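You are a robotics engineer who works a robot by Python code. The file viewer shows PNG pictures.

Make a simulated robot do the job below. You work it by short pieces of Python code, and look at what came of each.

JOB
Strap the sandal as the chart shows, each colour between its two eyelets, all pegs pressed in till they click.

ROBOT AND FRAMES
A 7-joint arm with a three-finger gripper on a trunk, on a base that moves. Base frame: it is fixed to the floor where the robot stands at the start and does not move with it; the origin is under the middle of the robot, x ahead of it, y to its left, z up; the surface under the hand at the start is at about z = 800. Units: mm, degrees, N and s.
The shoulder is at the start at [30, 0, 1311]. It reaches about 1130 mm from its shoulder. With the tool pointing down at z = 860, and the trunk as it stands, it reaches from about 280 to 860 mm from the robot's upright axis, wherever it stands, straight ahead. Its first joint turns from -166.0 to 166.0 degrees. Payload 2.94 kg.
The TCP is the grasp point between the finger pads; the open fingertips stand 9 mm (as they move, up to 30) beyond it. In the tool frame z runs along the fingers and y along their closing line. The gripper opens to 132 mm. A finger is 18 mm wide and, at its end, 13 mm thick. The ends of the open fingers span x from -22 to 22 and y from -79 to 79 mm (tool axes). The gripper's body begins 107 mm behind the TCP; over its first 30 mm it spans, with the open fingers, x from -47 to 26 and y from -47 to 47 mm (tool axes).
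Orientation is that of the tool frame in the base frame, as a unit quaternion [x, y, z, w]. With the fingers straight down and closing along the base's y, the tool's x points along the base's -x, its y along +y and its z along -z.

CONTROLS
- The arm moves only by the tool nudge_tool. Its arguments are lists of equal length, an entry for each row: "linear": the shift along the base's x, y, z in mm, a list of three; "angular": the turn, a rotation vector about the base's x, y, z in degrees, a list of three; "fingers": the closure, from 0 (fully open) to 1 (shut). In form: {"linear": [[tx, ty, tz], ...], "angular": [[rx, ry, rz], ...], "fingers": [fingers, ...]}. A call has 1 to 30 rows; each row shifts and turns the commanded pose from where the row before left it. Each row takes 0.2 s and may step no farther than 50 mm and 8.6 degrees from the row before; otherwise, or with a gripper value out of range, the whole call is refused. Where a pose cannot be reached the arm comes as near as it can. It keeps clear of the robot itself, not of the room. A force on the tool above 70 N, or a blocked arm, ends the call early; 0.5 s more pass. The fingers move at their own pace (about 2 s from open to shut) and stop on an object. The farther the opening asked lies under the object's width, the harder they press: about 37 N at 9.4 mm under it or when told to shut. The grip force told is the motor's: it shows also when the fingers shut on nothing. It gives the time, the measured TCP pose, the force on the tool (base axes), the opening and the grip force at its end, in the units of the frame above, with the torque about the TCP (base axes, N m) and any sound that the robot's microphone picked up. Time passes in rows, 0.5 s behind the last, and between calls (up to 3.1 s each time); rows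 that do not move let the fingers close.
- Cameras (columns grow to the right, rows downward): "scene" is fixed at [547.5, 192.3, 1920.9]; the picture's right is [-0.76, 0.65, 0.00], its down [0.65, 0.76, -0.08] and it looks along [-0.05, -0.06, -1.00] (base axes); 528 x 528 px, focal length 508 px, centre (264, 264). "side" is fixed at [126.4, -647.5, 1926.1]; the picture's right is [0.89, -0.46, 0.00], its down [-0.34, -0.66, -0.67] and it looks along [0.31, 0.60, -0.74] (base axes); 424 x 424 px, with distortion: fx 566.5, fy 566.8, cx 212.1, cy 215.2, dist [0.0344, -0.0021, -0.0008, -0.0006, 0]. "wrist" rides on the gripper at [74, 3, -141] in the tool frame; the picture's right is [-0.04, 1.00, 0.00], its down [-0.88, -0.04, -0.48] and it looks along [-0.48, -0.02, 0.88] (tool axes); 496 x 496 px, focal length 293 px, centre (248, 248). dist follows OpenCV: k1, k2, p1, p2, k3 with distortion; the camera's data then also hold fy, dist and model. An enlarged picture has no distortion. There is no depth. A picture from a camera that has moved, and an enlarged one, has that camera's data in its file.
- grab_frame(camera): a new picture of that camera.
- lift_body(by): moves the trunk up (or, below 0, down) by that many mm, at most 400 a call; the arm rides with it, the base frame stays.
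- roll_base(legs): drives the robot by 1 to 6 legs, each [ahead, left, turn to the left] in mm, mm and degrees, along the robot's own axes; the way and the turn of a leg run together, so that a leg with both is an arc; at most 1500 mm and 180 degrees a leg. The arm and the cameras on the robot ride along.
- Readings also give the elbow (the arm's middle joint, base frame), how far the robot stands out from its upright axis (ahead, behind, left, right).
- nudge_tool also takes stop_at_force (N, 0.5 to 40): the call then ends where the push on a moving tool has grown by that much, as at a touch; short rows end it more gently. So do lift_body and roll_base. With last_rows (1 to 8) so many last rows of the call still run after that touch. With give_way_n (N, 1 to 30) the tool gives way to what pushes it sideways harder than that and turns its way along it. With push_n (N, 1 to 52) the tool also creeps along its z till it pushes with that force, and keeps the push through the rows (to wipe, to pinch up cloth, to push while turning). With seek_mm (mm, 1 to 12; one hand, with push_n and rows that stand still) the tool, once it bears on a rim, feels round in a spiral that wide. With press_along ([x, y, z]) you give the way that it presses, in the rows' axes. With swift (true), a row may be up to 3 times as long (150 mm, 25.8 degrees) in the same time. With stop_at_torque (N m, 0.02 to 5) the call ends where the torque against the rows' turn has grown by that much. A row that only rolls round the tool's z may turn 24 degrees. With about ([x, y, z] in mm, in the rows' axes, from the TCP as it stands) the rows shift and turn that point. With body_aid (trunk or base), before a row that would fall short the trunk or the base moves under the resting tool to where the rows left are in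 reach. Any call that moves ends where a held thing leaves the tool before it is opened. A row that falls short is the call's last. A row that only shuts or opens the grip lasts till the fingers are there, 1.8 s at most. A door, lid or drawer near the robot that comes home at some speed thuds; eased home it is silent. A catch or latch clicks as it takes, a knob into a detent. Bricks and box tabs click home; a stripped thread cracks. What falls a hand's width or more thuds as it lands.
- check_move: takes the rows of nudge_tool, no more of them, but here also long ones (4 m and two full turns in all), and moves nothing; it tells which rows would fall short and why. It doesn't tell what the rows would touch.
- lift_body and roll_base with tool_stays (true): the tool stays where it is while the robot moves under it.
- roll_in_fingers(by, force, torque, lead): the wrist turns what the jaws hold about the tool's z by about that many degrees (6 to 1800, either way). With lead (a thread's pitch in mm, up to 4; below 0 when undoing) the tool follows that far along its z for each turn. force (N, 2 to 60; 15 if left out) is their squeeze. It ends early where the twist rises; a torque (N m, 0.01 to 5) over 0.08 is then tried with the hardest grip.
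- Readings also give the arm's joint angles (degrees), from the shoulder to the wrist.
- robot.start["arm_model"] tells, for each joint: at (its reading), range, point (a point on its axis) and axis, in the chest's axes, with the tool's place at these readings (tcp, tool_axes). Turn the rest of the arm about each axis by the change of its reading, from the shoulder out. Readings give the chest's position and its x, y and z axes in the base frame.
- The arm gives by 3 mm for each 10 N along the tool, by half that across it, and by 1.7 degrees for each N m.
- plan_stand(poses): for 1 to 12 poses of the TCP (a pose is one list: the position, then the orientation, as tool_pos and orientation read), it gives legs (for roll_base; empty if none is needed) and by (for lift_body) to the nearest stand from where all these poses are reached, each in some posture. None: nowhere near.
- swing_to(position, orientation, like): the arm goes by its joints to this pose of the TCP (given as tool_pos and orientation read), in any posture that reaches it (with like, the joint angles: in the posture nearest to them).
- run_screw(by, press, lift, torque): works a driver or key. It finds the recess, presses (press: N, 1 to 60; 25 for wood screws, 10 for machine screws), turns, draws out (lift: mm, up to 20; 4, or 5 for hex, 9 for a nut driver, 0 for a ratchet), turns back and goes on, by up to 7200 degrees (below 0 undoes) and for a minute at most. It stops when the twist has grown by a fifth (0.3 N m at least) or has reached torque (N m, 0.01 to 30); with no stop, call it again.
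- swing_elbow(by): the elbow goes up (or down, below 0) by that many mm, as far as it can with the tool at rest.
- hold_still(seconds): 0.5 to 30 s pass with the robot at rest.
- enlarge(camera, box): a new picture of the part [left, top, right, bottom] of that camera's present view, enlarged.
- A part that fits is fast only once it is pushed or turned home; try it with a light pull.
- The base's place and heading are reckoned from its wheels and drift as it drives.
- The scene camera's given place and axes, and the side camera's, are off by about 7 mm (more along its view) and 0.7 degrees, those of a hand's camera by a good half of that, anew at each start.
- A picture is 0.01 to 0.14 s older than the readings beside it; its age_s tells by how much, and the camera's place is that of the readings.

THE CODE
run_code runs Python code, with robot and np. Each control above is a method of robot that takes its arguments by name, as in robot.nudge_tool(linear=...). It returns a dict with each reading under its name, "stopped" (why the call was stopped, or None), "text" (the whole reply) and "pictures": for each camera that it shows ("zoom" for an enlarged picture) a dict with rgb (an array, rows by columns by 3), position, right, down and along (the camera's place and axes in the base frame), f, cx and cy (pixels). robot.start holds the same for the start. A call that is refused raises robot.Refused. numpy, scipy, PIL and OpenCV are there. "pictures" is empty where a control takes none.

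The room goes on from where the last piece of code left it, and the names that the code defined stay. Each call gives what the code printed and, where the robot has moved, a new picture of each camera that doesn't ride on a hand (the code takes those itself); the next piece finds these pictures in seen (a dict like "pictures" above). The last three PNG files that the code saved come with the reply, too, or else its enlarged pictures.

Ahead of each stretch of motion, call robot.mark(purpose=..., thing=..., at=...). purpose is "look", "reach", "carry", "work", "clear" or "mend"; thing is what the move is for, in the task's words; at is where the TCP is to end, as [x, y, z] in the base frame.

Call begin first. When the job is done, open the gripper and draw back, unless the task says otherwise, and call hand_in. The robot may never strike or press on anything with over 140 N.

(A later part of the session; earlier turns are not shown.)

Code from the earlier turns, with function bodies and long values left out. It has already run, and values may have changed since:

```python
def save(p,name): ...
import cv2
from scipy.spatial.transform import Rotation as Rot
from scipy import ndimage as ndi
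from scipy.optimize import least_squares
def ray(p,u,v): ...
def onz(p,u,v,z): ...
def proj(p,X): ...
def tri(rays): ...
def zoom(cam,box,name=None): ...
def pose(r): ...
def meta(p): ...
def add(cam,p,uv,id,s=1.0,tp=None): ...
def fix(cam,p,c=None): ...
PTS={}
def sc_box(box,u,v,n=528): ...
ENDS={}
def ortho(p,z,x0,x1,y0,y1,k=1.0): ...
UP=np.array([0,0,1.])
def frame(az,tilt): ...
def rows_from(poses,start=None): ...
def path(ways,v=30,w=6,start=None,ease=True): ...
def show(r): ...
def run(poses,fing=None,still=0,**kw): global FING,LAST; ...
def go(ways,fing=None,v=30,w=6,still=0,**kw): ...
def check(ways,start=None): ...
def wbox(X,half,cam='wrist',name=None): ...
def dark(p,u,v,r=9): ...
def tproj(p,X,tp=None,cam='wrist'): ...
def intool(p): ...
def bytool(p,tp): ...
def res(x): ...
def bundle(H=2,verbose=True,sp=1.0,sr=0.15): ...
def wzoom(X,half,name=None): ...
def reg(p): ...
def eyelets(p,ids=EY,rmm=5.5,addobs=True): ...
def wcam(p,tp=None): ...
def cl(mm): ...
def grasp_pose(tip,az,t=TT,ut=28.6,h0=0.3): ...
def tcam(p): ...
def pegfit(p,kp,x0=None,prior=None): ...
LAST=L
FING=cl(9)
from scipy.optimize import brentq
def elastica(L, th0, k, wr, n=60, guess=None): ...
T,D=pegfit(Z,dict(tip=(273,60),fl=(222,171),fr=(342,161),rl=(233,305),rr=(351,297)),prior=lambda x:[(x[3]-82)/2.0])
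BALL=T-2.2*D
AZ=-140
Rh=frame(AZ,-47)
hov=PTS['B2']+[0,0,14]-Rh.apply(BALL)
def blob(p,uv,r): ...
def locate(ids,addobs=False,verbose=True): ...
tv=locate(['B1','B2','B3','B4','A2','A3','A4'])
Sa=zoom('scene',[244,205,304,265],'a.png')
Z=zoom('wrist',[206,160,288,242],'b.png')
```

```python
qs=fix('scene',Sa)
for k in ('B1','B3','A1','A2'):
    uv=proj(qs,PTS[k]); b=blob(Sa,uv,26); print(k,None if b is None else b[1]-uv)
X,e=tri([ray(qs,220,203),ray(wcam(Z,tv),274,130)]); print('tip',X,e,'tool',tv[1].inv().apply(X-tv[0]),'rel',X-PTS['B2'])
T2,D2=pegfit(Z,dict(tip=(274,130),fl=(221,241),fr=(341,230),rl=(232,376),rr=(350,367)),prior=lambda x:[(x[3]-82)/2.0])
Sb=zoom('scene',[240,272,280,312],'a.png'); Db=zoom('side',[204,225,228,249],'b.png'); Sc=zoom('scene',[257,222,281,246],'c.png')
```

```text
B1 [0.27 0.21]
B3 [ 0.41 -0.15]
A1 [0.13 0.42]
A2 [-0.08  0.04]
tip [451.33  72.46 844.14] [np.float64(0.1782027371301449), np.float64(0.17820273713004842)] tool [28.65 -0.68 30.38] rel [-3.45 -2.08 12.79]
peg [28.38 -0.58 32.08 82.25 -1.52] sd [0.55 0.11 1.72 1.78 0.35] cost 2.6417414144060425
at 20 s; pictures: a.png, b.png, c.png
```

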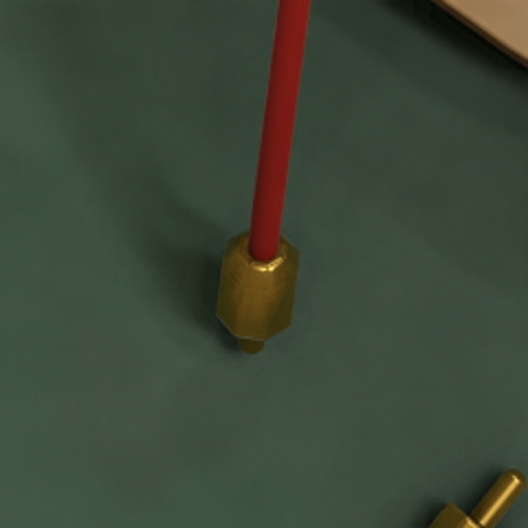

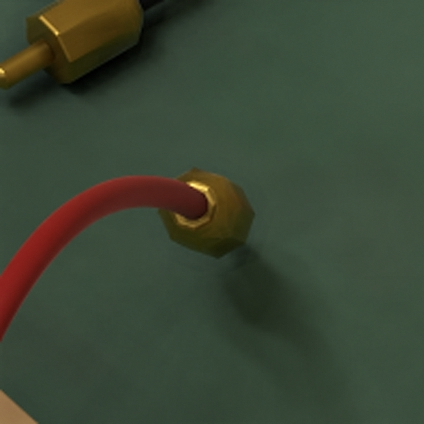

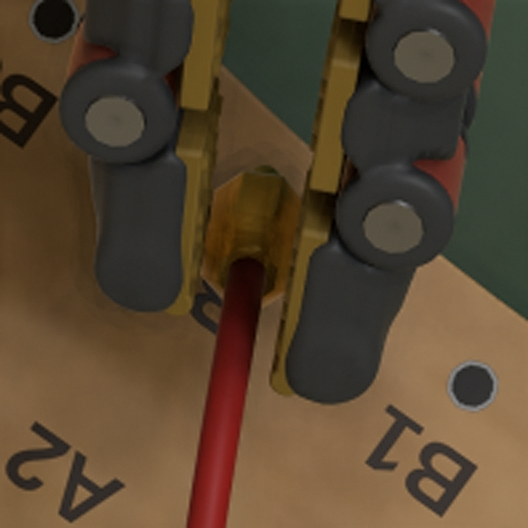

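```python
T=np.array([28.65,-0.68,30.4]); D=np.array([np.sin(np.radians(82)),-0.027,np.cos(np.radians(82))]); BALL=T-2.2*D
def shift(d,n=1,still=0,fing=None,**kw):
    global LAST,FING
    if fing is not None: FING=fing
    L=[[float(v)/n for v in d]]*n+[[0,0,0]]*still
    LAST=robot.nudge_tool(linear=L,angular=[[0,0,0]]*len(L),fingers=[float(FING)]*len(L),**kw); show(LAST); return LAST
b=tv[0]+tv[1].apply(BALL); d=PTS['B2']+[0,0,4.7]-b; print(d)
shift(d,3,still=1)
tv=locate(['B1','B2','B3','B4','A2','A3','A4'])
print('ball rel',tv[0]+tv[1].apply(BALL)-PTS['B2'])
Z=zoom('wrist',[206,160,288,242],'b.png'); Sc=zoom('scene',[257,222,281,246],'c.png')
```

```text
[ 2.49  1.23 -9.88]
{'t': 20.5, 'stopped': None, 'tool_pos': [449.8, 71.3, 886.4], 'wrist_force': [-0.4, 0.7, -0.8], 'moment': [-0.01, -0.01, 0.03], 'opening': 12.4, 'gripper_force': 12.8, 'joint angles': [11.9, -7.4, 96.0, 86.4, 123.8, 44.1, -173.7]}
   >> ['out of reach, approached as far as the arm can: row 1 (row 1: joint 3, 7 at its end (1 is at the shoulder); short by 4.0 mm and 1.0 degrees)', "joints allow a turn about the tool's z of: [360.0, 0.0]"]
B1 [-3.99  4.22] area 33.7 
B2 [-3.21  5.02] area 32.7 
B3 [-2.36  6.06] area 32.9 
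B4 [-0.72  7.04] area 33.9 
A2 [-2.18  3.93] area 32.0 
A3 [-1.19  4.44] area 33.4 
A4 [-0.34  4.76] area 32.8 
hand seen - read [-0.69 -0.17 -0.14 -0.    0.08 -0.01] sd [0.24 0.17 0.18] cost 0.2
ball rel [-2.56 -1.1  15.01]
at 21 s; pictures: scene, side, b.png, c.png
```

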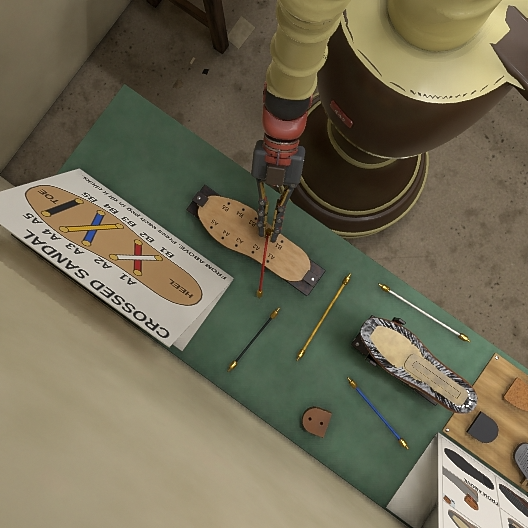

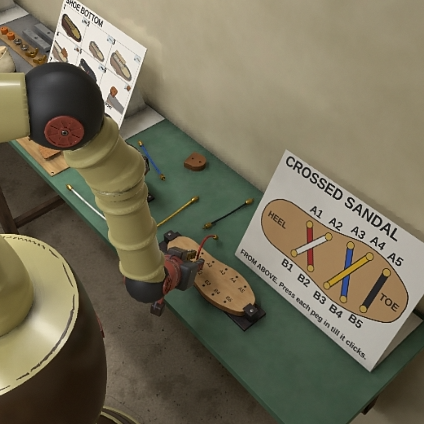

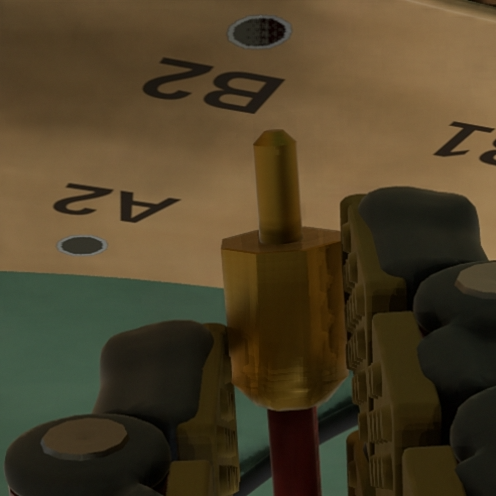

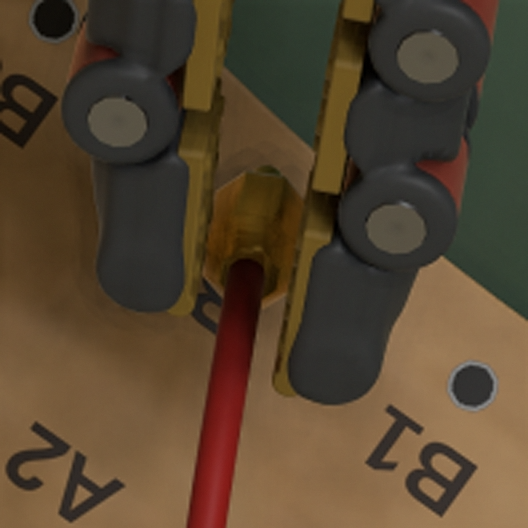

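```python
AM=robot.start['arm_model']; Q0=np.array(AM['at']); AX=np.array(AM['axis']); AX/=np.linalg.norm(AX,axis=1)[:,None]; PT=np.array(AM['point']); RG=np.array(AM['range'])
TC=np.array(AM['tcp']); TR=Rot.from_matrix(np.array(AM['tool_axes']).T)
def fk(q,chest):
    p=TC.copy(); R=TR
    for i in range(6,-1,-1):
        r=Rot.from_rotvec(AX[i]*np.radians(q[i]-Q0[i])); p=PT[i]+r.apply(p-PT[i]); R=r*R
    return p+chest,R
print(fk(np.array(LAST['joint angles']),np.array(LAST['chest position']))[0],LAST['tool_pos'],LAST['chest position'],LAST['trunk travel left (down, up)'])
def ik(q,P,R,chest,j3=None):
    def res(x):
        p,r=fk(x,chest); return np.r_[p-P,5*np.degrees((r*R.inv()).as_rotvec()),0.02*(x-q),0.05*(x[2]-(q[2] if j3 is None else j3))]
    s=least_squares(res,q,max_nfev=30); return s.x
def trace(q,ways,chest,start,j3=None):
    out=[]
    for P,R in path(ways,60,8,start=start,ease=False):
        q=ik(q,P,R,chest,j3); out.append(q)
    return np.array(out)
for ch in ([-150,0,1310],[-200,0,1310],[-150,0,1160],[-200,0,1160]):
    ch=np.array(ch,float)
    for nm,az in (('B2',-140),('B1',155),('B3',155),('B4',-135)):
        s=(PTS[nm]+[0,0,100],frame(az,8)); q=ik(np.array([0,30,35,85,0,30,0.]),*s,ch,35)
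        Q=trace(q,[(PTS[nm]-frame(az,-47).apply(BALL),frame(az,-47))],ch,s,40)
        print(ch,nm,az,'start',Q[0].round(),'end',Q[-1].round(),'min j6',np.abs(Q[:,5]).min().round())
```

```text
[447.12  72.2  888.84] [449.8, 71.3, 886.4] [4.2, 1.3, 1290.6] [-358.0, 182.0]
[-150.    0. 1310.] B2 -140 start [ -7.  33.  39.  79.  -0.  30. -33.] end [   7.   42.   42.   95.  131.   46. -178.] min j6 13.0
[-150.    0. 1310.] B1 155 start [-11.  33.  39.  79.   0.  30.  36.] end [ -27.   42.   42.   94. -126.   45.  177.] min j6 14.0
[-150.    0. 1310.] B3 155 start [-4. 33. 39. 79.  0. 30. 28.] end [ -17.   41.   42.   96. -138.   46.  179.] min j6 12.0
[-150.    0. 1310.] B4 -135 start [ -0.  33.  39.  77.  -0.  30. -44.] end [  17.   43.   41.   89.  112.   44. -171.] min j6 18.0
[-200.    0. 1310.] B2 -140 start [ -7.  37.  39.  68.  -0.  36. -33.] end [   6.   43.   42.   87.  127.   41. -171.] min j6 16.0
[-200.    0. 1310.] B1 155 start [-10.  37.  39.  69.   0.  35.  35.] end [ -24.   43.   42.   86. -124.   41.  170.] min j6 16.0
[-200.    0. 1310.] B3 155 start [-3. 37. 39. 68.  0. 36. 28.] end [ -15.   42.   42.   89. -135.   42.  173.] min j6 14.0
[-200.    0. 1310.] B4 -135 start [ -0.  38.  39.  67.  -0.  36. -44.] end [  15.   44.   42.   81.  107.   42. -162.] min j6 21.0
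[-150.    0. 1160.] B2 -140 start [ -7.  17.  39.  81.  -0.  43. -33.] end [   7.   19.   43.  104.  120.   38. -163.] min j6 19.0
[-150.    0. 1160.] B1 155 start [-11.  17.  39.  81.   0.  43.  36.] end [ -27.   19.   43.  103. -114.   39.  161.] min j6 21.0
[-150.    0. 1160.] B3 155 start [-4. 17. 39. 81.  0. 43. 29.] end [ -17.   18.   43.  105. -127.   38.  165.] min j6 17.0
[-150.    0. 1160.] B4 -135 start [ -0.  18.  39.  80.  -0.  44. -44.] end [  17.   21.   42.   98.  100.   41. -155.] min j6 26.0
[-200.    0. 1160.] B2 -140 start [ -7.  23.  39.  71.  -0.  48. -33.] end [   6.   21.   43.   96.  115.   36. -155.] min j6 21.0
[-200.    0. 1160.] B1 155 start [-10.  23.  39.  71.   0.  48.  35.] end [ -24.   22.   43.   95. -111.   36.  154.] min j6 22.0
[-200.    0. 1160.] B3 155 start [-3. 23. 39. 71.  0. 48. 28.] end [ -15.   20.   44.   97. -123.   34.  158.] min j6 18.0
[-200.    0. 1160.] B4 -135 start [ -0.  24.  39.  69.  -0.  48. -44.] end [  15.   25.   42.   90.   95.   40. -147.] min j6 28.0
at 21 s; pictures: none, as the robot has not moved
```

```python
for ch in ([-150,0,960],[-220,0,960],[-280,0,960],[-200,150,960]):
    ch=np.array(ch,float)
    for nm,az in (('B2',-140),('B1',160),('B3',165),('B4',-141)):
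        s=(PTS[nm]+[0,0,100],frame(az,8)); q=ik(np.array([0,10,35,85,0,50,0.]),*s,ch,35)
        Q=trace(q,[(PTS[nm]-frame(az,-47).apply(BALL),frame(az,-47))],ch,s,40)
        print(ch,nm,az,'start',Q[0].round(),'end',Q[-1].round(),'min j6',np.abs(Q[:,5]).min().round())
    for nm in ('blue','white','yellow'):
        e=ENDS[nm]; d=e[0]-e[1]; g=grasp_pose(e[0],np.degrees(np.arctan2(d[1],d[0]))); q=ik(np.array([-20,30,35,65,0,50,0.]),*g,ch,35)
        print('   ',nm,q.round(),np.linalg.norm(fk(q,ch)[0]-g[0]).round(1))
```

```text
[-150.    0.  960.] B2 -140 start [ -7.   3.  39.  72.  -0.  66. -33.] end [   7.   -8.   44.  104.   83.   33. -118.] min j6 30.0
[-150.    0.  960.] B1 160 start [-11.   3.  39.  73.   0.  66.  31.] end [-25.  -9.  44. 105. -85.  31. 118.] min j6 29.0
[-150.    0.  960.] B3 165 start [-4.  3. 39. 72.  0. 66. 19.] end [-13. -16.  50. 105. -97.  20. 117.] min j6 19.0
[-150.    0.  960.] B4 -141 start [ -0.   4.  39.  71.  -0.  66. -38.] end [  15.   -5.   43.  101.   77.   38. -118.] min j6 35.0
    blue [-37.  52.  25.  21.  -6.  87. -52.] 0.0
    white [-40.  11.  35.  80.  -9.  57. -62.] 0.0
    yellow [-26.  17.  34.  72.   1.  65.   8.] 0.0
[-220.    0.  960.] B2 -140 start [ -7.  13.  39.  57.  -0.  71. -33.] end [   6.   -0.   43.   93.   78.   33. -111.] min j6 32.0
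[-220.    0.  960.] B1 160 start [-10.  13.  39.  58.   0.  71.  30.] end [-21.  -2.  44.  94. -81.  29. 110.] min j6 29.0
[-220.    0.  960.] B3 165 start [-3. 13. 39. 57.  0. 71. 18.] end [-11.  -7.  50.  94. -89.  19. 108.] min j6 19.0
[-220.    0.  960.] B4 -141 start [ -0.  14.  39.  56.  -0.  72. -39.] end [  13.    3.   43.   90.   73.   37. -111.] min j6 36.0
    blue [-34.  81. -10.  16.  -7.  96. -56.] 10.6
    white [-36.  18.  34.  69.  -8.  61. -67.] 0.0
    yellow [-23.  26.  33.  58.   1.  72.   5.] 0.0
[-280.    0.  960.] B2 -140 start [ -6.  23.  39.  41.  -0.  78. -34.] end [   6.    7.   43.   82.   72.   33. -103.] min j6 33.0
[-280.    0.  960.] B1 160 start [-9. 23. 39. 42.  0. 78. 29.] end [-19.   5.  44.  84. -75.  29. 102.] min j6 29.0
[-280.    0.  960.] B3 165 start [-3. 23. 39. 41.  0. 78. 18.] end [-10.   0.  49.  84. -79.  18.  96.] min j6 18.0
[-280.    0.  960.] B4 -141 start [ -0.  24.  38.  39.  -0.  79. -39.] end [  12.    9.   42.   79.   68.   38. -104.] min j6 38.0
    blue [-32.  81. -10.  16.  -7.  90. -58.] 37.2
    white [-33.  25.  33.  58.  -8.  66. -70.] 0.0
    yellow [-22.  35.  31.  43.   1.  78.   4.] 0.0
[-200.  150.  960.] B2 -140 start [  7.  10.  39.  62.  -0.  69. -47.] end [  23.    3.   42.   90.   69.   44. -115.] min j6 43.0
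[-200.  150.  960.] B1 160 start [ 4.  9. 39. 64.  0. 69. 16.] end [ -4. -12.  52.  98. -94.  17. 111.] min j6 17.0
[-200.  150.  960.] B3 165 start [10. 11. 39. 60. -0. 70.  5.] end [  8. -23.  69.  84. -63.   6.  68.] min j6 6.0
[-200.  150.  960.] B4 -141 start [ 13.  14.  39.  57.  -0.  71. -52.] end [  29.    7.   41.   84.   64.   49. -114.] min j6 47.0
    blue [-26.  42.  29.  34.  -7.  79. -62.] 0.0
    white [-25.   7.  35.  87. -10.  53. -76.] 0.0
    yellow [-12.  17.  34.  72.  -1.  65.  -6.] 0.0
at 21 s; pictures: none, as the robot has not moved
```

```python
robot.mark(purpose='mend',thing='stand for reaching eyelet B2 with the red strap peg',at=[455,75,910])
p0,r0=pose(LAST)
go([(p0+[5,4,25],frame(AZ,-38))],v=15,w=4)
LAST=robot.roll_base(legs=[[-150,0,0]],tool_stays=True); show(LAST); print(LAST['robot x, y, heading'])
if not LAST['stopped']:
    LAST=robot.lift_body(by=-330,tool_stays=True); show(LAST); print(LAST['chest position'],LAST['trunk travel left (down, up)'])
```

```text
{'t': 21.5, 'stopped': None, 'tool_pos': [453.9, 75.7, 910.9], 'wrist_force': [-0.5, 0.2, -1.1], 'moment': [0.0, 0.0, -0.05], 'opening': 12.4, 'gripper_force': 12.6, 'joint angles': [6.1, -11.4, 87.9, 93.4, 122.8, 31.9, -166.1]}
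   >> ["joints allow a turn about the tool's z of: [360.0, -10.0]"]
{'t': 25.3, 'stopped': None, 'tool_pos': [457.2, 73.0, 911.5], 'wrist_force': [0.6, 1.5, 0.6], 'moment': [-0.01, 0.03, -0.02], 'opening': 12.4, 'gripper_force': 13.3, 'joint angles': [4.1, 9.3, 74.0, 76.6, 109.1, 27.1, -148.2]}
[-153.2, 2.0, -0.5]
{'t': 27.8, 'stopped': None, 'tool_pos': [456.0, 72.6, 913.4], 'wrist_force': [-0.3, 0.3, 1.1], 'moment': [0.0, 0.02, 0.01], 'opening': 12.4, 'gripper_force': 13.3, 'joint angles': [4.1, 7.1, 74.6, 76.9, 106.8, 26.8, -145.6]}
   >> ['out of reach, approached as far as the arm can: row 1']
[-143.6, 0.3, 1280.7] [-345.0, 195.0]
at 28 s; pictures: scene, side
```

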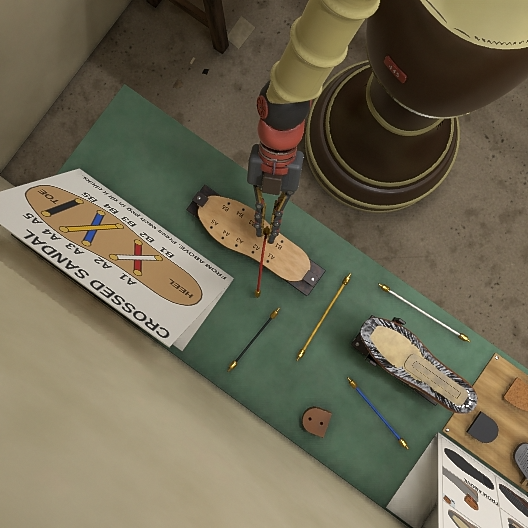

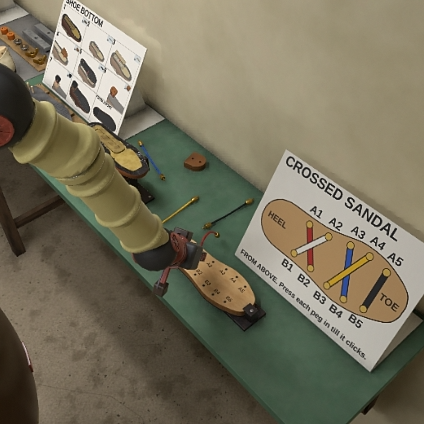

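```python
print(LAST['text'])
LAST=robot.lift_body(by=-110,tool_stays=True); show(LAST); print(LAST['chest position'],LAST['trunk travel left (down, up)'])
```

```text
t: 27.8
tool_pos: [456.0, 72.6, 913.4]
orientation: [-0.319, 0.89, 0.113, 0.307]
wrist_force: [-0.3, 0.3, 1.1]
moment: [0.0, 0.02, 0.01]
opening: 12.4
gripper_force: 13.3
joint angles: [4.1, 7.1, 74.6, 76.9, 106.8, 26.8, -145.6]
elbow: [134.0, -19.6, 1497.4]
out of reach, approached as far as the arm can: row 1
trunk travel left (down, up): [-345.0, 195.0]
robot x, y, heading: [-153.1, 2.0, -0.5]
stands out: [635.0, 274.0, 288.0, 270.0]
chest position: [-143.6, 0.3, 1280.7]
chest axes: [[1.0, -0.005, -0.0043], [0.005, 1.0, -0.0009], [0.0043, 0.0008, 1.0]]
{'t': 29.9, 'stopped': None, 'tool_pos': [457.7, 72.7, 914.0], 'wrist_force': [-0.1, -0.3, -0.8], 'moment': [0.02, 0.02, -0.02], 'opening': 12.4, 'gripper_force': 13.2, 'joint angles': [4.1, 5.1, 75.0, 77.2, 104.3, 26.4, -142.9]}
   >> ['out of reach, approached as far as the arm can: row 1']
[-144.0, 0.2, 1270.5] [-335.0, 205.0]
at 30 s; pictures: scene, side
```

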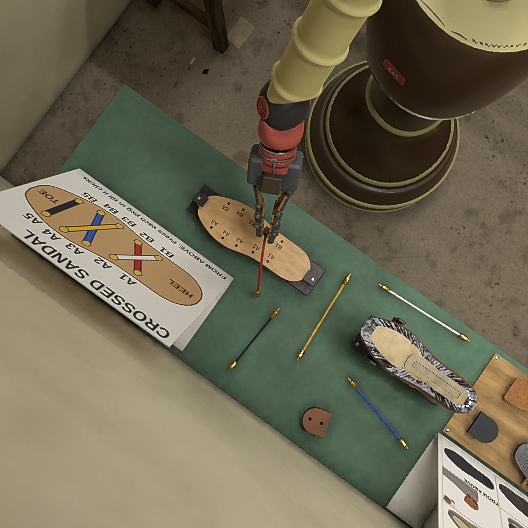

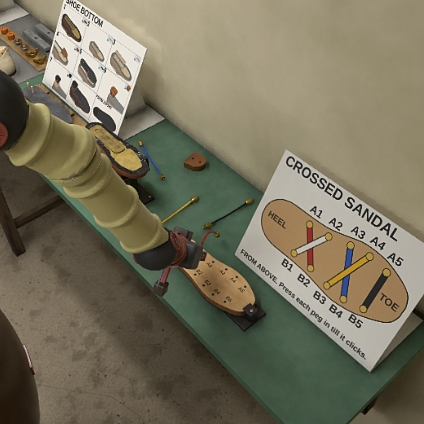

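```python
OFF=np.zeros(3)
def locate(ids,addobs=False,verbose=True,sp=1.5,sr=0.25,win=8):
    tp=pose(LAST); tp=(tp[0]+OFF,ROFF*tp[1]); ob=[]
    for k in ids:
        u,v=proj(wcam(dict(f=292.6,cx=248,cy=248),tp),PTS[k])
        if min(u,v)<8 or max(u,v)>488: continue
        u=int(np.clip(round(u),41,455)); v=int(np.clip(round(v),41,455)); p=zoom('wrist',[u-41,v-41,u+41,v+41])
        q=wcam(p,tp); dist=(PTS[k]-q['position'])@q['along']; pm=q['f']/dist
        b=blob(p,proj(q,PTS[k]),int(win*pm))
        if b is None: print(k,'not found'); continue
        o=q['position']-PTS[k]; ar=b[2]/pm**2/(o[2]/dist)
        ok=28<ar<40
        if verbose or not ok: print(k,b[1]-proj(q,PTS[k]),'area',round(ar,1),'' if ok else 'REJECTED')
        if ok: ob.append((k,meta(p),b[1]))
    def tpx(x): return tp[0]+x[:3],Rot.from_rotvec(np.radians(x[3:]))*tp[1]
    if not ob: return tp
    def res(x): return np.r_[np.concatenate([(proj(wcam(p,tpx(x)),PTS[k])-uv)/1.5 for k,p,uv in ob]),x[:3]/sp,x[3:]/sr]
    s=least_squares(res,np.zeros(6),loss='soft_l1',f_scale=2); print(len(ob),'eyelets; seen - read',s.x,'sd',np.sqrt(np.diag(np.linalg.inv(s.jac.T@s.jac)))[:3],'cost',round(s.cost,1))
    return tpx(s.x)
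ROFF=Rot.identity()
tv=locate(['B1','B2','B3','B4','B5','A1','A2','A3','A4','A5'],sp=6,sr=0.7,win=14)
OFF=tv[0]-pose(LAST)[0]; ROFF=tv[1]*pose(LAST)[1].inv(); print(OFF,np.degrees(ROFF.as_rotvec()))
hov=PTS['B2']+[0,0,6]-Rh.apply(BALL)-OFF
pin=np.array([6.3,-0.2,28.]); 
check([(hov,ROFF.inv()*Rh),(hov-[0,0,7],ROFF.inv()*Rh)]+[(PTS['B2']-OFF+[0,0,18]-frame(AZ,t).apply(pin),ROFF.inv()*frame(AZ,t)) for t in (-40,-30,-20,-10)])
ch=np.array(LAST['chest position']); print(trace(np.array(LAST['joint angles']),[(hov,Rh),(PTS['B2']+[0,0,18]-frame(AZ,-10).apply(pin),frame(AZ,-10))],ch,pose(LAST)).round())
zoom('wrist',[120,60,400,340],'b.png');
```

```text
B1 [-4.94 11.38] area 34.2 
B2 [-4.4  12.45] area 34.5 
B3 [-3.47 14.13] area 33.7 
B4 [-2.26 15.79] area 33.6 
B5 [-0.27 17.09] area 34.1 
A1 [-2.93  9.04] area 34.6 
A2 [-2.97  9.37] area 33.6 
A3 [-1.9   9.79] area 33.7 
A4 [-1.19 10.13] area 33.7 
A5 [ 0.03 11.35] area 33.6 
10 eyelets; seen - read [-1.13 -0.2  -0.69 -0.05  0.03 -0.04] sd [0.2  0.2  0.19] cost 0.1
[-1.13 -0.2  -0.69] [-0.05  0.03 -0.04]
every row is in reach
[[   7.   12.   78.   74.  117.   36. -159.]
 [   5.   11.   76.   74.  112.   30. -153.]
 [   3.   12.   73.   74.  100.   22. -138.]
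 [  -0.   15.   66.   76.   78.   16. -115.]
 [  -2.   19.   59.   77.   45.   15.  -80.]
 [  -5.   22.   57.   74.   16.   21.  -50.]]
at 30 s; pictures: scene, side, b.png
```

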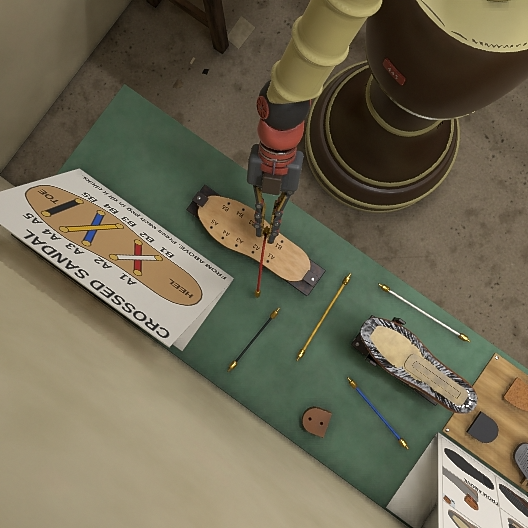

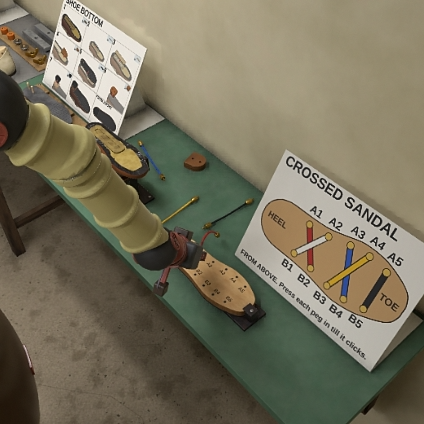

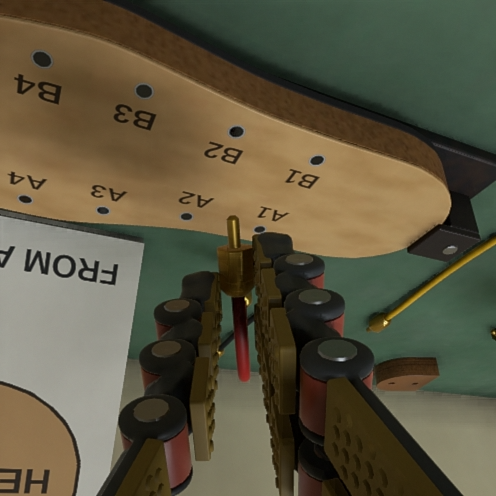

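```python
OFF=np.zeros(3); ROFF=Rot.identity()
def gov(ways,start,fing=None,v=30,w=6,still=0,ease=True,**kw):
    """like go, from the pose as seen by the hand camera"""
    global LAST,FING
    if fing is not None: FING=fing
    L,A=rows_from(path(ways,v,w,start=start,ease=ease),start); L+=[[0,0,0]]*still; A+=[[0,0,0]]*still
    LAST=robot.nudge_tool(linear=L,angular=A,fingers=[float(FING)]*len(L),**kw); show(LAST); return LAST
robot.mark(purpose='carry',thing='red strap peg to eyelet B2',at=[float(v) for v in hov])
gov([(PTS['B2']+[0,0,7.5]-Rh.apply(BALL),Rh)],tv,v=8,w=2.5,still=2)
tv=locate(['B1','B3','B4','A2','A3','A4'],verbose=False)
print('ball rel',tv[0]+tv[1].apply(BALL)-PTS['B2'], np.degrees((tv[1]*Rh.inv()).as_rotvec()))
Z=zoom('wrist',[206,160,288,242],'b.png'); Sc=zoom('scene',[257,222,281,246],'c.png')
```

```text
{'t': 31.6, 'stopped': None, 'tool_pos': [453.1, 72.7, 877.3], 'wrist_force': [0.2, 0.3, -0.1], 'moment': [-0.01, 0.01, 0.0], 'opening': 12.4, 'gripper_force': 12.6, 'joint angles': [7.1, 6.1, 87.2, 67.4, 114.5, 36.2, -156.1]}
   >> ['mean force: [0.23, -0.01, -0.74]', "joints allow a turn about the tool's z of: [350.0, -20.0]"]
6 eyelets; seen - read [-1.33 -0.13  0.12  0.01  0.04  0.2 ] sd [0.25 0.15 0.18] cost 0.8
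ball rel [0.36 0.01 6.17] [-0.13  0.08  0.08]
at 32 s; pictures: scene, side, b.png, c.png
```

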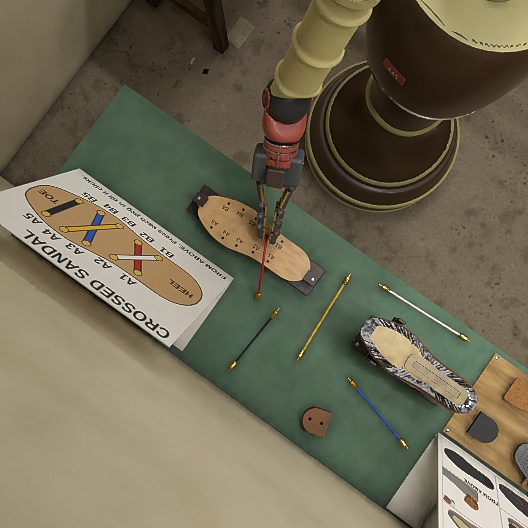

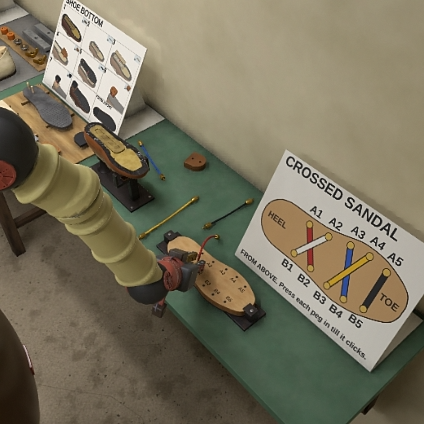

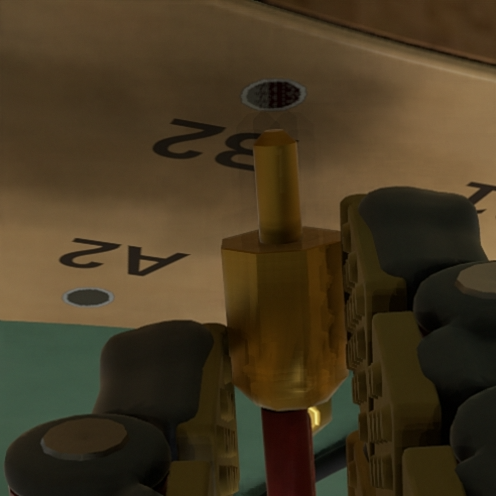

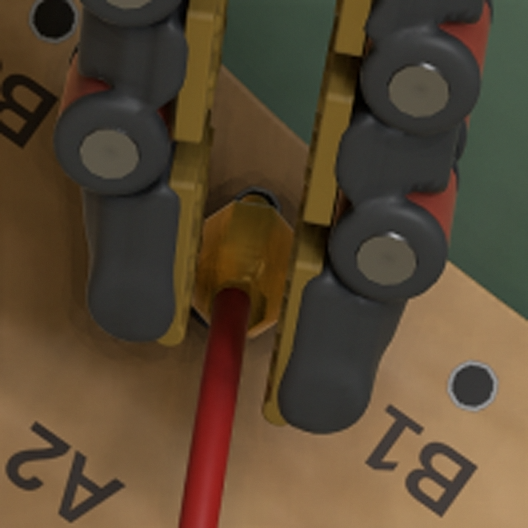

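```python
robot.mark(purpose='work',thing='red strap peg into eyelet B2',at=[452,72,869])
shift([-0.6,-0.2,-8.8],12,stop_at_force=2.5)
tv=locate(['B1','B3','B4','A2','A3','A4'],verbose=False)
print('ball rel',tv[0]+tv[1].apply(BALL)-PTS['B2'],'corner z',(tv[0]+tv[1].apply([22,6,29.3]))[2]-PTS['B2'][2])
Z=zoom('wrist',[206,160,288,242],'b.png'); Sc=zoom('scene',[257,222,281,246],'c.png')
```

```text
{'t': 34.5, 'stopped': "stopped in row 12: the force on the tool changed by as much as was asked; the commanded pose now lies on the row's line, as far along as the tool got", 'tool_pos': [450.7, 72.3, 873.3], 'wrist_force': [1.7, -1.2, 0.1], 'moment': [-0.05, -0.05, 0.01], 'opening': 12.4, 'gripper_force': 13.1, 'joint angles': [7.0, 6.5, 87.8, 66.7, 115.2, 36.3, -156.8]}
   >> ["joints allow a turn about the tool's z of: [350.0, -20.0]", "stopped in row 12: the force on the tool changed by as much as was asked; the commanded pose now lies on the row's line, as far along as the tool got"]
B3 [2.07 0.79] area 8.6 REJECTED
5 eyelets; seen - read [ 0.41  0.29 -0.8  -0.02  0.1   0.01] sd [0.26 0.16 0.18] cost 0.3
ball rel [-0.25 -0.02  1.25] corner z 5.039324763416857
at 35 s; pictures: scene, side, b.png, c.png
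```

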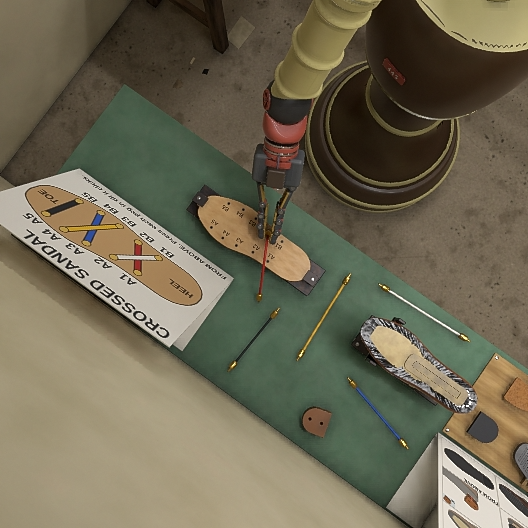

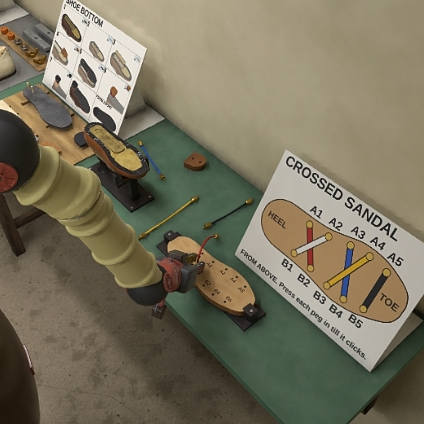

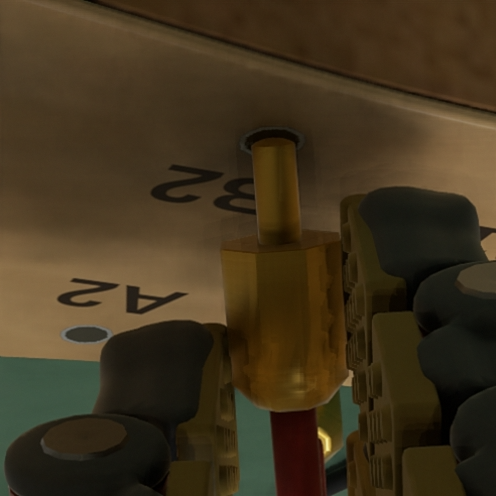

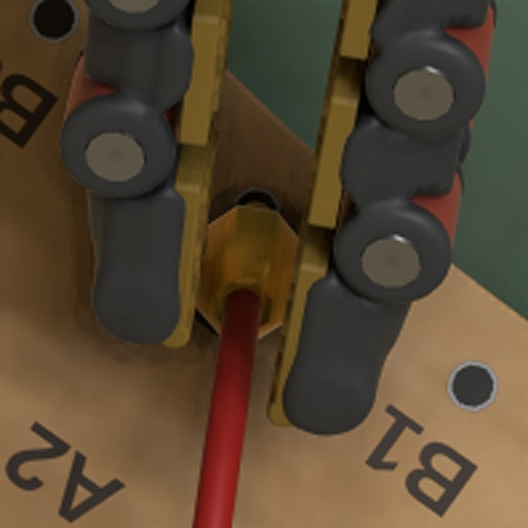

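```python
def fwd(az): return np.array([np.cos(np.radians(az)),np.sin(np.radians(az)),0])
def rows(L,A=None,fing=None,**kw):
    global LAST,FING
    if fing is not None: FING=fing
    L=[[float(v) for v in l] for l in L]; A=[[0,0,0]]*len(L) if A is None else [[float(v) for v in a] for a in A]
    LAST=robot.nudge_tool(linear=L,angular=A,fingers=[float(FING)]*len(L),**kw); show(LAST); return LAST
f=fwd(AZ)
rows([[0,0,-0.8]]*2+[[0,0,0]]+[f*0.9+[0,0,0.3]]*8,push_n=2.5,press_along=[0,0,-1])
tv=locate(['B1','B3','B4','A2','A3','A4'],verbose=False)
PIN=np.array([6.3,-0.2,28.])
def rel(X,k,az): d=X-PTS[k]; f=fwd(az); return np.array([d@f,d@np.cross(UP,f),d[2]])
print('pinch rel',rel(tv[0]+tv[1].apply(PIN),'B2',AZ),'corner z',(tv[0]+tv[1].apply([22,6,29.3]))[2]-PTS['B2'][2])
Z=zoom('wrist',[206,160,288,242],'b.png'); Sc=zoom('scene',[257,222,281,246],'c.png')
```

```text
{'t': 37.1, 'stopped': None, 'tool_pos': [447.4, 68.0, 873.0], 'wrist_force': [2.2, 1.5, 3.0], 'moment': [0.08, -0.09, -0.01], 'opening': 12.4, 'gripper_force': 12.9, 'joint angles': [7.8, 6.0, 88.4, 67.1, 114.9, 37.0, -157.3]}
   >> ["joints allow a turn about the tool's z of: [350.0, -20.0]"]
B3 [13.48 -3.74] area 1.1 REJECTED
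A2 [-17.29   2.66] area 8.9 REJECTED
4 eyelets; seen - read [-1.13  0.46  0.   -0.02  0.07  0.07] sd [0.29 0.18 0.2 ] cost 0.4
pinch rel [-5.84 -0.59 18.01] corner z 5.584583158209512
at 37 s; pictures: scene, side, b.png, c.png
```

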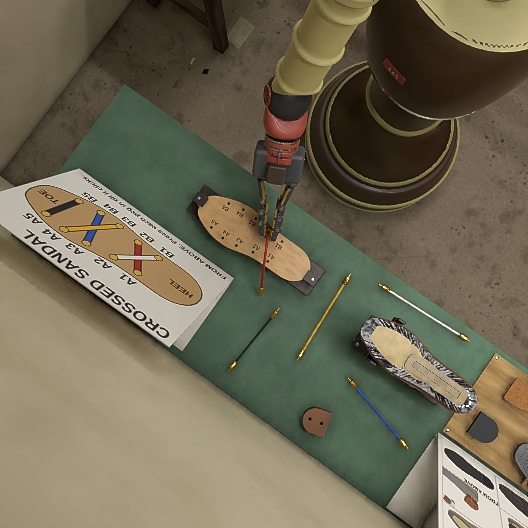

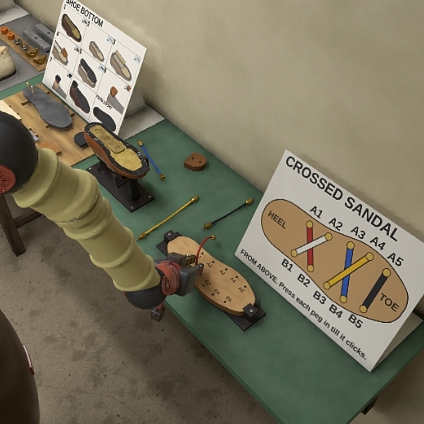

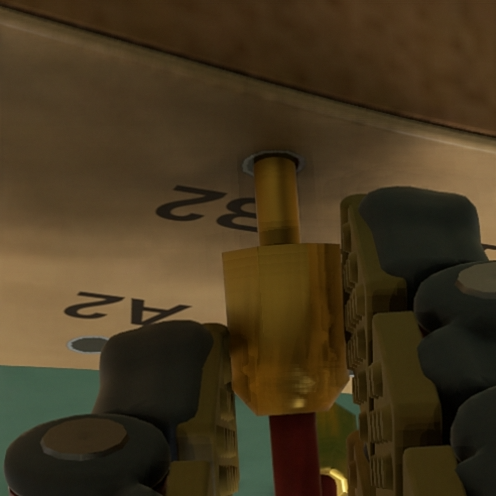

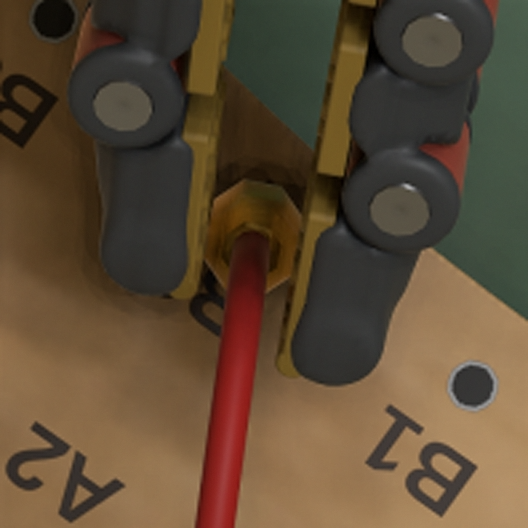

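```python
print('root rel',rel(onz(fix('scene',Sc),255,234,PTS['B2'][2]+24),'B2',AZ))
lf=np.cross(UP,f)
rows([f*0.9+lf*0.07+[0,0,0.0]]*7+[[0,0,0]],push_n=2.5,press_along=[0,0,-1])
tv=locate(['B1','B3','B4','A3','A4'],verbose=False)
print('pinch rel',rel(tv[0]+tv[1].apply(PIN),'B2',AZ),'corner z',(tv[0]+tv[1].apply([22,6,29.3]))[2]-PTS['B2'][2])
Z=zoom('wrist',[206,160,288,242],'b.png'); Sc=zoom('scene',[257,222,281,246],'c.png'); zoom('side',[170,220,240,290],'a.png');
```

```text
root rel [-6.2 -0.9 24. ]
{'t': 39.0, 'stopped': None, 'tool_pos': [441.5, 64.1, 871.3], 'wrist_force': [0.9, 1.6, 2.1], 'moment': [0.11, -0.1, 0.03], 'opening': 12.4, 'gripper_force': 13.3, 'joint angles': [8.6, 5.4, 88.6, 67.7, 114.3, 37.3, -157.5]}
   >> ["joints allow a turn about the tool's z of: [350.0, -20.0]"]
B1 [-9.54 34.08] area 152.6 REJECTED
B3 [-28.18  -3.34] area 2.4 REJECTED
3 eyelets; seen - read [-0.44 -0.12  0.69 -0.01  0.02  0.1 ] sd [0.89 0.31 0.57] cost 0.4
pinch rel [ 1.07 -0.51 16.96] corner z 4.562699559134785
at 39 s; pictures: scene, side, b.png, c.png, a.png
```

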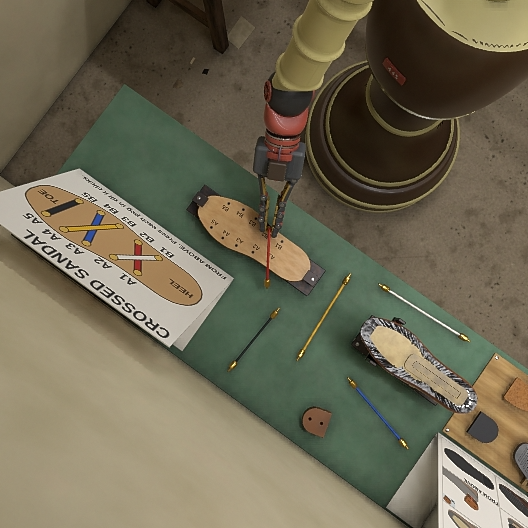

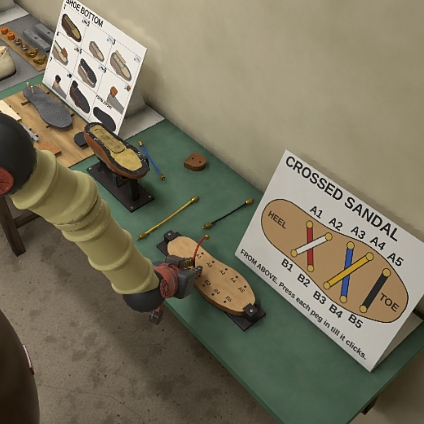

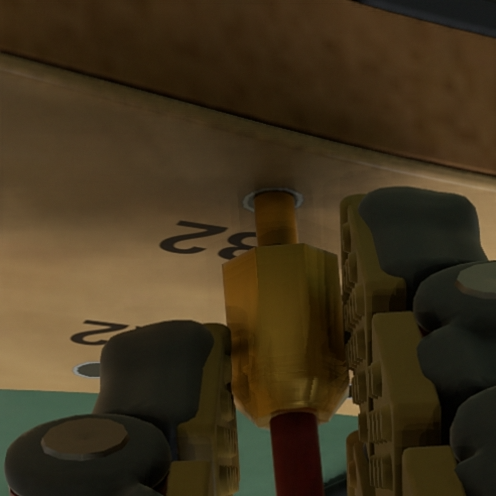

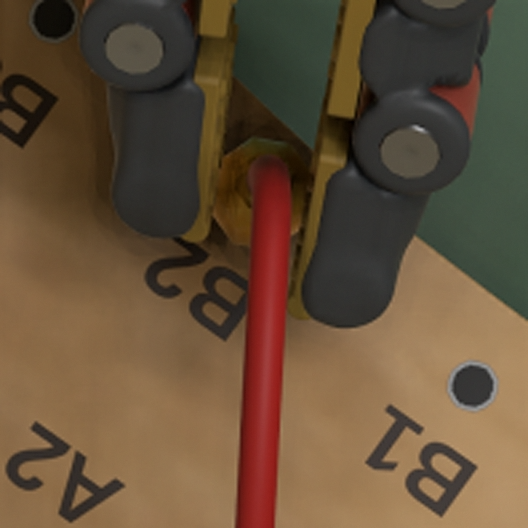

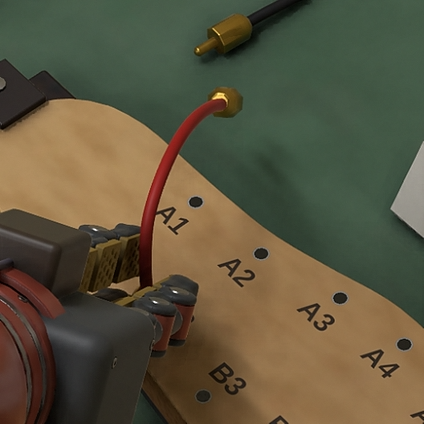

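```python
def turn_rows(R0_,deg,n,pt,extra=np.zeros(3)):
    """turn about the tool's y through the tool point pt; deg>0 raises the tool's x"""
    ax=R0_.apply([0,1,0]); ax[2]=0; ax/=np.linalg.norm(ax)
    sgn=np.sign(np.cross(ax,R0_.apply([1,0,0]))[2]); s=np.arange(n+1)/n; s=0.5*s+0.5*(3*s**2-2*s**3)
    Rs=[Rot.from_rotvec(ax*sgn*np.radians(deg*t))*R0_ for t in s]
    L=[-(b.apply(pt)-a.apply(pt))+extra/n for a,b in zip(Rs,Rs[1:])]; A=[np.degrees((b*a.inv()).as_rotvec()) for a,b in zip(Rs,Rs[1:])]
    return L,A
L,A=turn_rows(tv[1],25,14,PIN,extra=-f*0.5+lf*0.3)
rows(L+[[0,0,0]],A+[[0,0,0]],push_n=2.5,press_along=[0,0,-1])
tv=locate(['B1','B3','B4','A1','A3','A4'],verbose=False)
print('pinch rel',rel(tv[0]+tv[1].apply(PIN),'B2',AZ),'corner z',(tv[0]+tv[1].apply([22,6,29.3]))[2]-PTS['B2'][2])
Z=zoom('wrist',[206,170,288,252],'b.png'); Sc=zoom('wrist',[120,100,400,380],'c.png'); zoom('side',[170,220,240,290],'a.png');
```

```text
{'t': 42.7, 'stopped': None, 'tool_pos': [449.7, 71.2, 874.1], 'wrist_force': [1.7, -1.2, 2.3], 'moment': [-0.06, -0.07, -0.01], 'opening': 12.4, 'gripper_force': 12.5, 'joint angles': [-1.0, 21.9, 51.9, 86.9, 84.2, 13.9, -121.0]}
   >> ["joints allow a turn about the tool's z of: [320.0, -100.0]"]
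B1 [-1.95 39.46] area 77.3 REJECTED
A1 [-15.16  -2.7 ] area 12.3 REJECTED
4 eyelets; seen - read [ 0.25  0.28  0.11  0.02  0.04 -0.02] sd [0.38 0.22 0.57] cost 0.1
pinch rel [ 0.94 -0.53 14.55] corner z 7.417047824361589
at 43 s; pictures: scene, side, b.png, c.png, a.png
```

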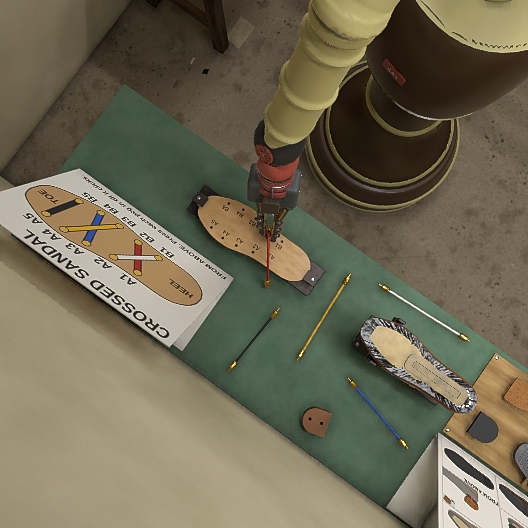

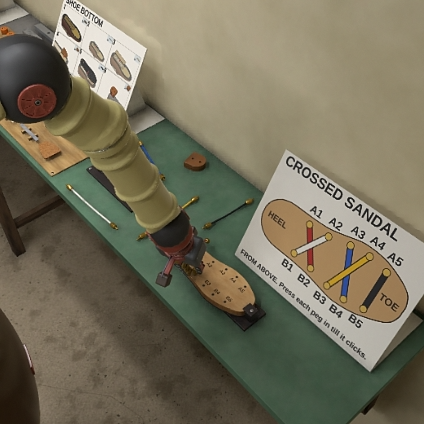

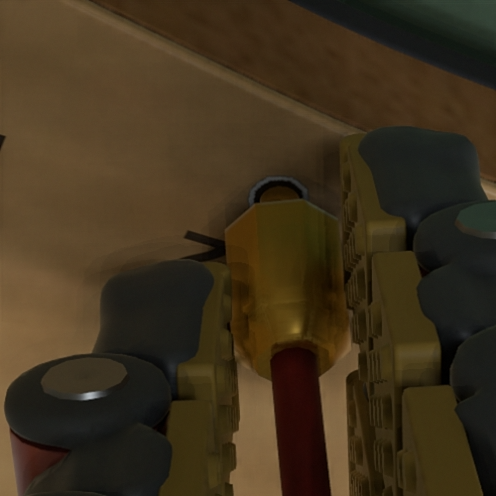

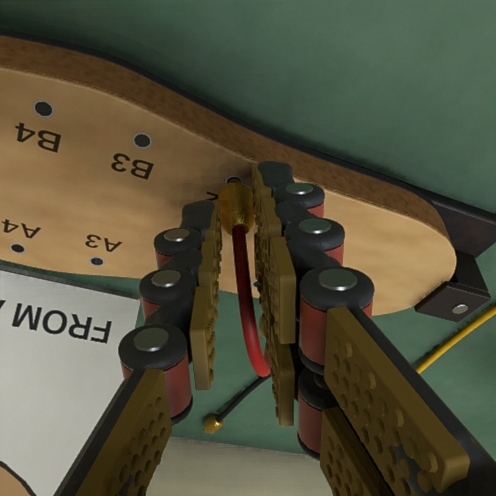

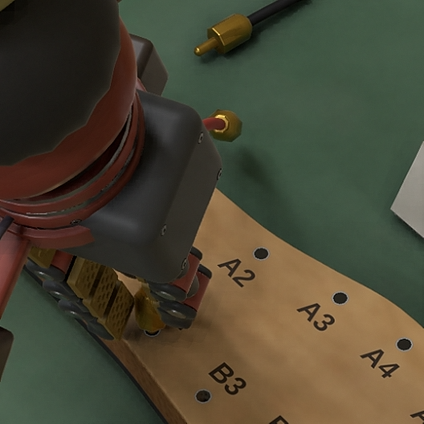

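```python
rows([[0,0,0]],fing=cl(3))
rows([[0,0,0]]*8,push_n=18,press_along=[0,0,-1])
tv=locate(['B3','B4','A3','A4','B5'],verbose=False)
print('pinch rel',rel(tv[0]+tv[1].apply(PIN),'B2',AZ),'corner z',(tv[0]+tv[1].apply([22,6,29.3]))[2]-PTS['B2'][2])
Z=zoom('wrist',[206,170,288,252],'b.png'); zoom('side',[180,256,212,288],'a.png');
```

```text
{'t': 43.5, 'stopped': None, 'tool_pos': [449.8, 71.3, 874.1], 'wrist_force': [-0.4, 1.7, 2.2], 'moment': [-0.05, 0.03, -0.02], 'opening': 11.9, 'gripper_force': 34.5, 'joint angles': [-1.0, 22.2, 51.5, 87.1, 83.8, 13.8, -120.6]}
   >> ['mean force: [0.15, 0.06, 2.34]', "joints allow a turn about the tool's z of: [320.0, -100.0]"]
{'t': 45.3, 'stopped': None, 'tool_pos': [450.1, 71.1, 868.7], 'wrist_force': [-2.8, -0.8, 18.5], 'moment': [0.14, 0.07, 0.02], 'opening': 11.9, 'gripper_force': 35.5, 'joint angles': [-0.9, 22.4, 53.1, 85.2, 84.6, 14.0, -121.6]}
   >> ['mean force: [-2.57, -1.1, 12.9]', "joints allow a turn about the tool's z of: [330.0, -100.0]", 'heard: snap']
5 eyelets; seen - read [-0.15 -0.2  -0.24 -0.05  0.12  0.05] sd [0.27 0.17 0.39] cost 0.3
pinch rel [ 1.19 -0.09  8.82] corner z 1.6280354371059502
at 45 s; pictures: scene, side, b.png, a.png
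```

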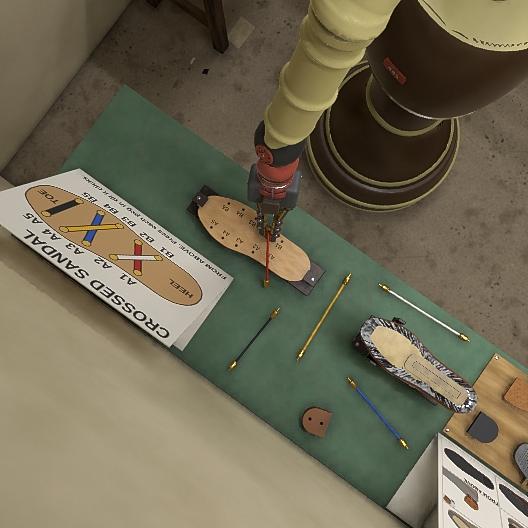

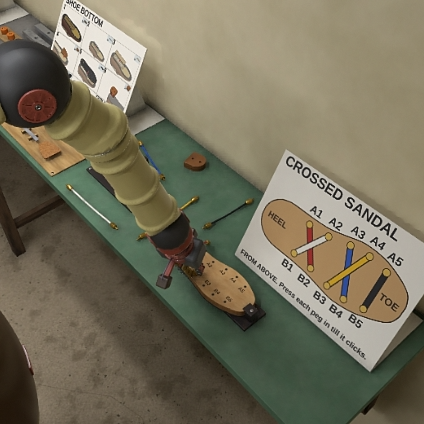

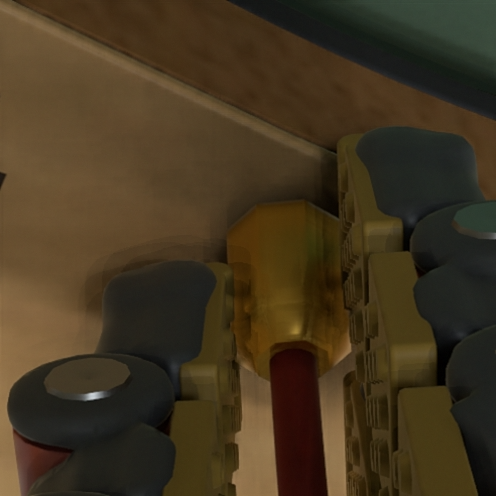

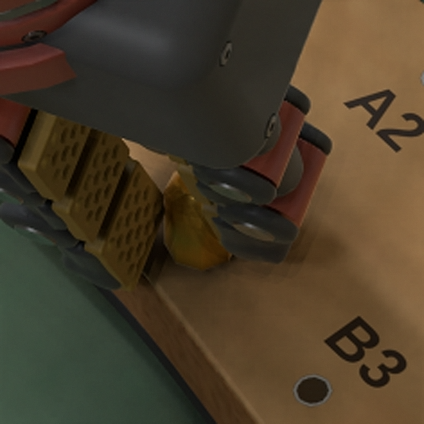

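```python
rows([[0,0,1.5]]*3+[[0,0,0]]*3,push_n=4,press_along=[0,0,1])
tv=locate(['B3','B4','A3','A4','B5'],verbose=False)
print('pinch rel',rel(tv[0]+tv[1].apply(PIN),'B2',AZ))
Z=zoom('wrist',[206,170,288,252],'b.png'); Da=zoom('side',[190,222,240,272],'a.png'); Sa=zoom('scene',[245,255,295,305],'c.png')
```

```text
{'t': 46.7, 'stopped': None, 'tool_pos': [450.8, 71.6, 873.0], 'wrist_force': [1.3, -2.3, -2.2], 'moment': [-0.11, -0.07, -0.04], 'opening': 11.9, 'gripper_force': 36.0, 'joint angles': [-1.1, 21.6, 52.5, 86.5, 83.7, 13.5, -120.4]}
   >> ['mean force: [1.64, -2.17, -4.08]', "joints allow a turn about the tool's z of: [320.0, -100.0]"]
5 eyelets; seen - read [-0.64 -0.11  0.38  0.06  0.03 -0.02] sd [0.27 0.19 0.4 ] cost 0.2
pinch rel [ 0.87 -0.27 13.7 ]
at 47 s; pictures: scene, side, b.png, a.png, c.png
```

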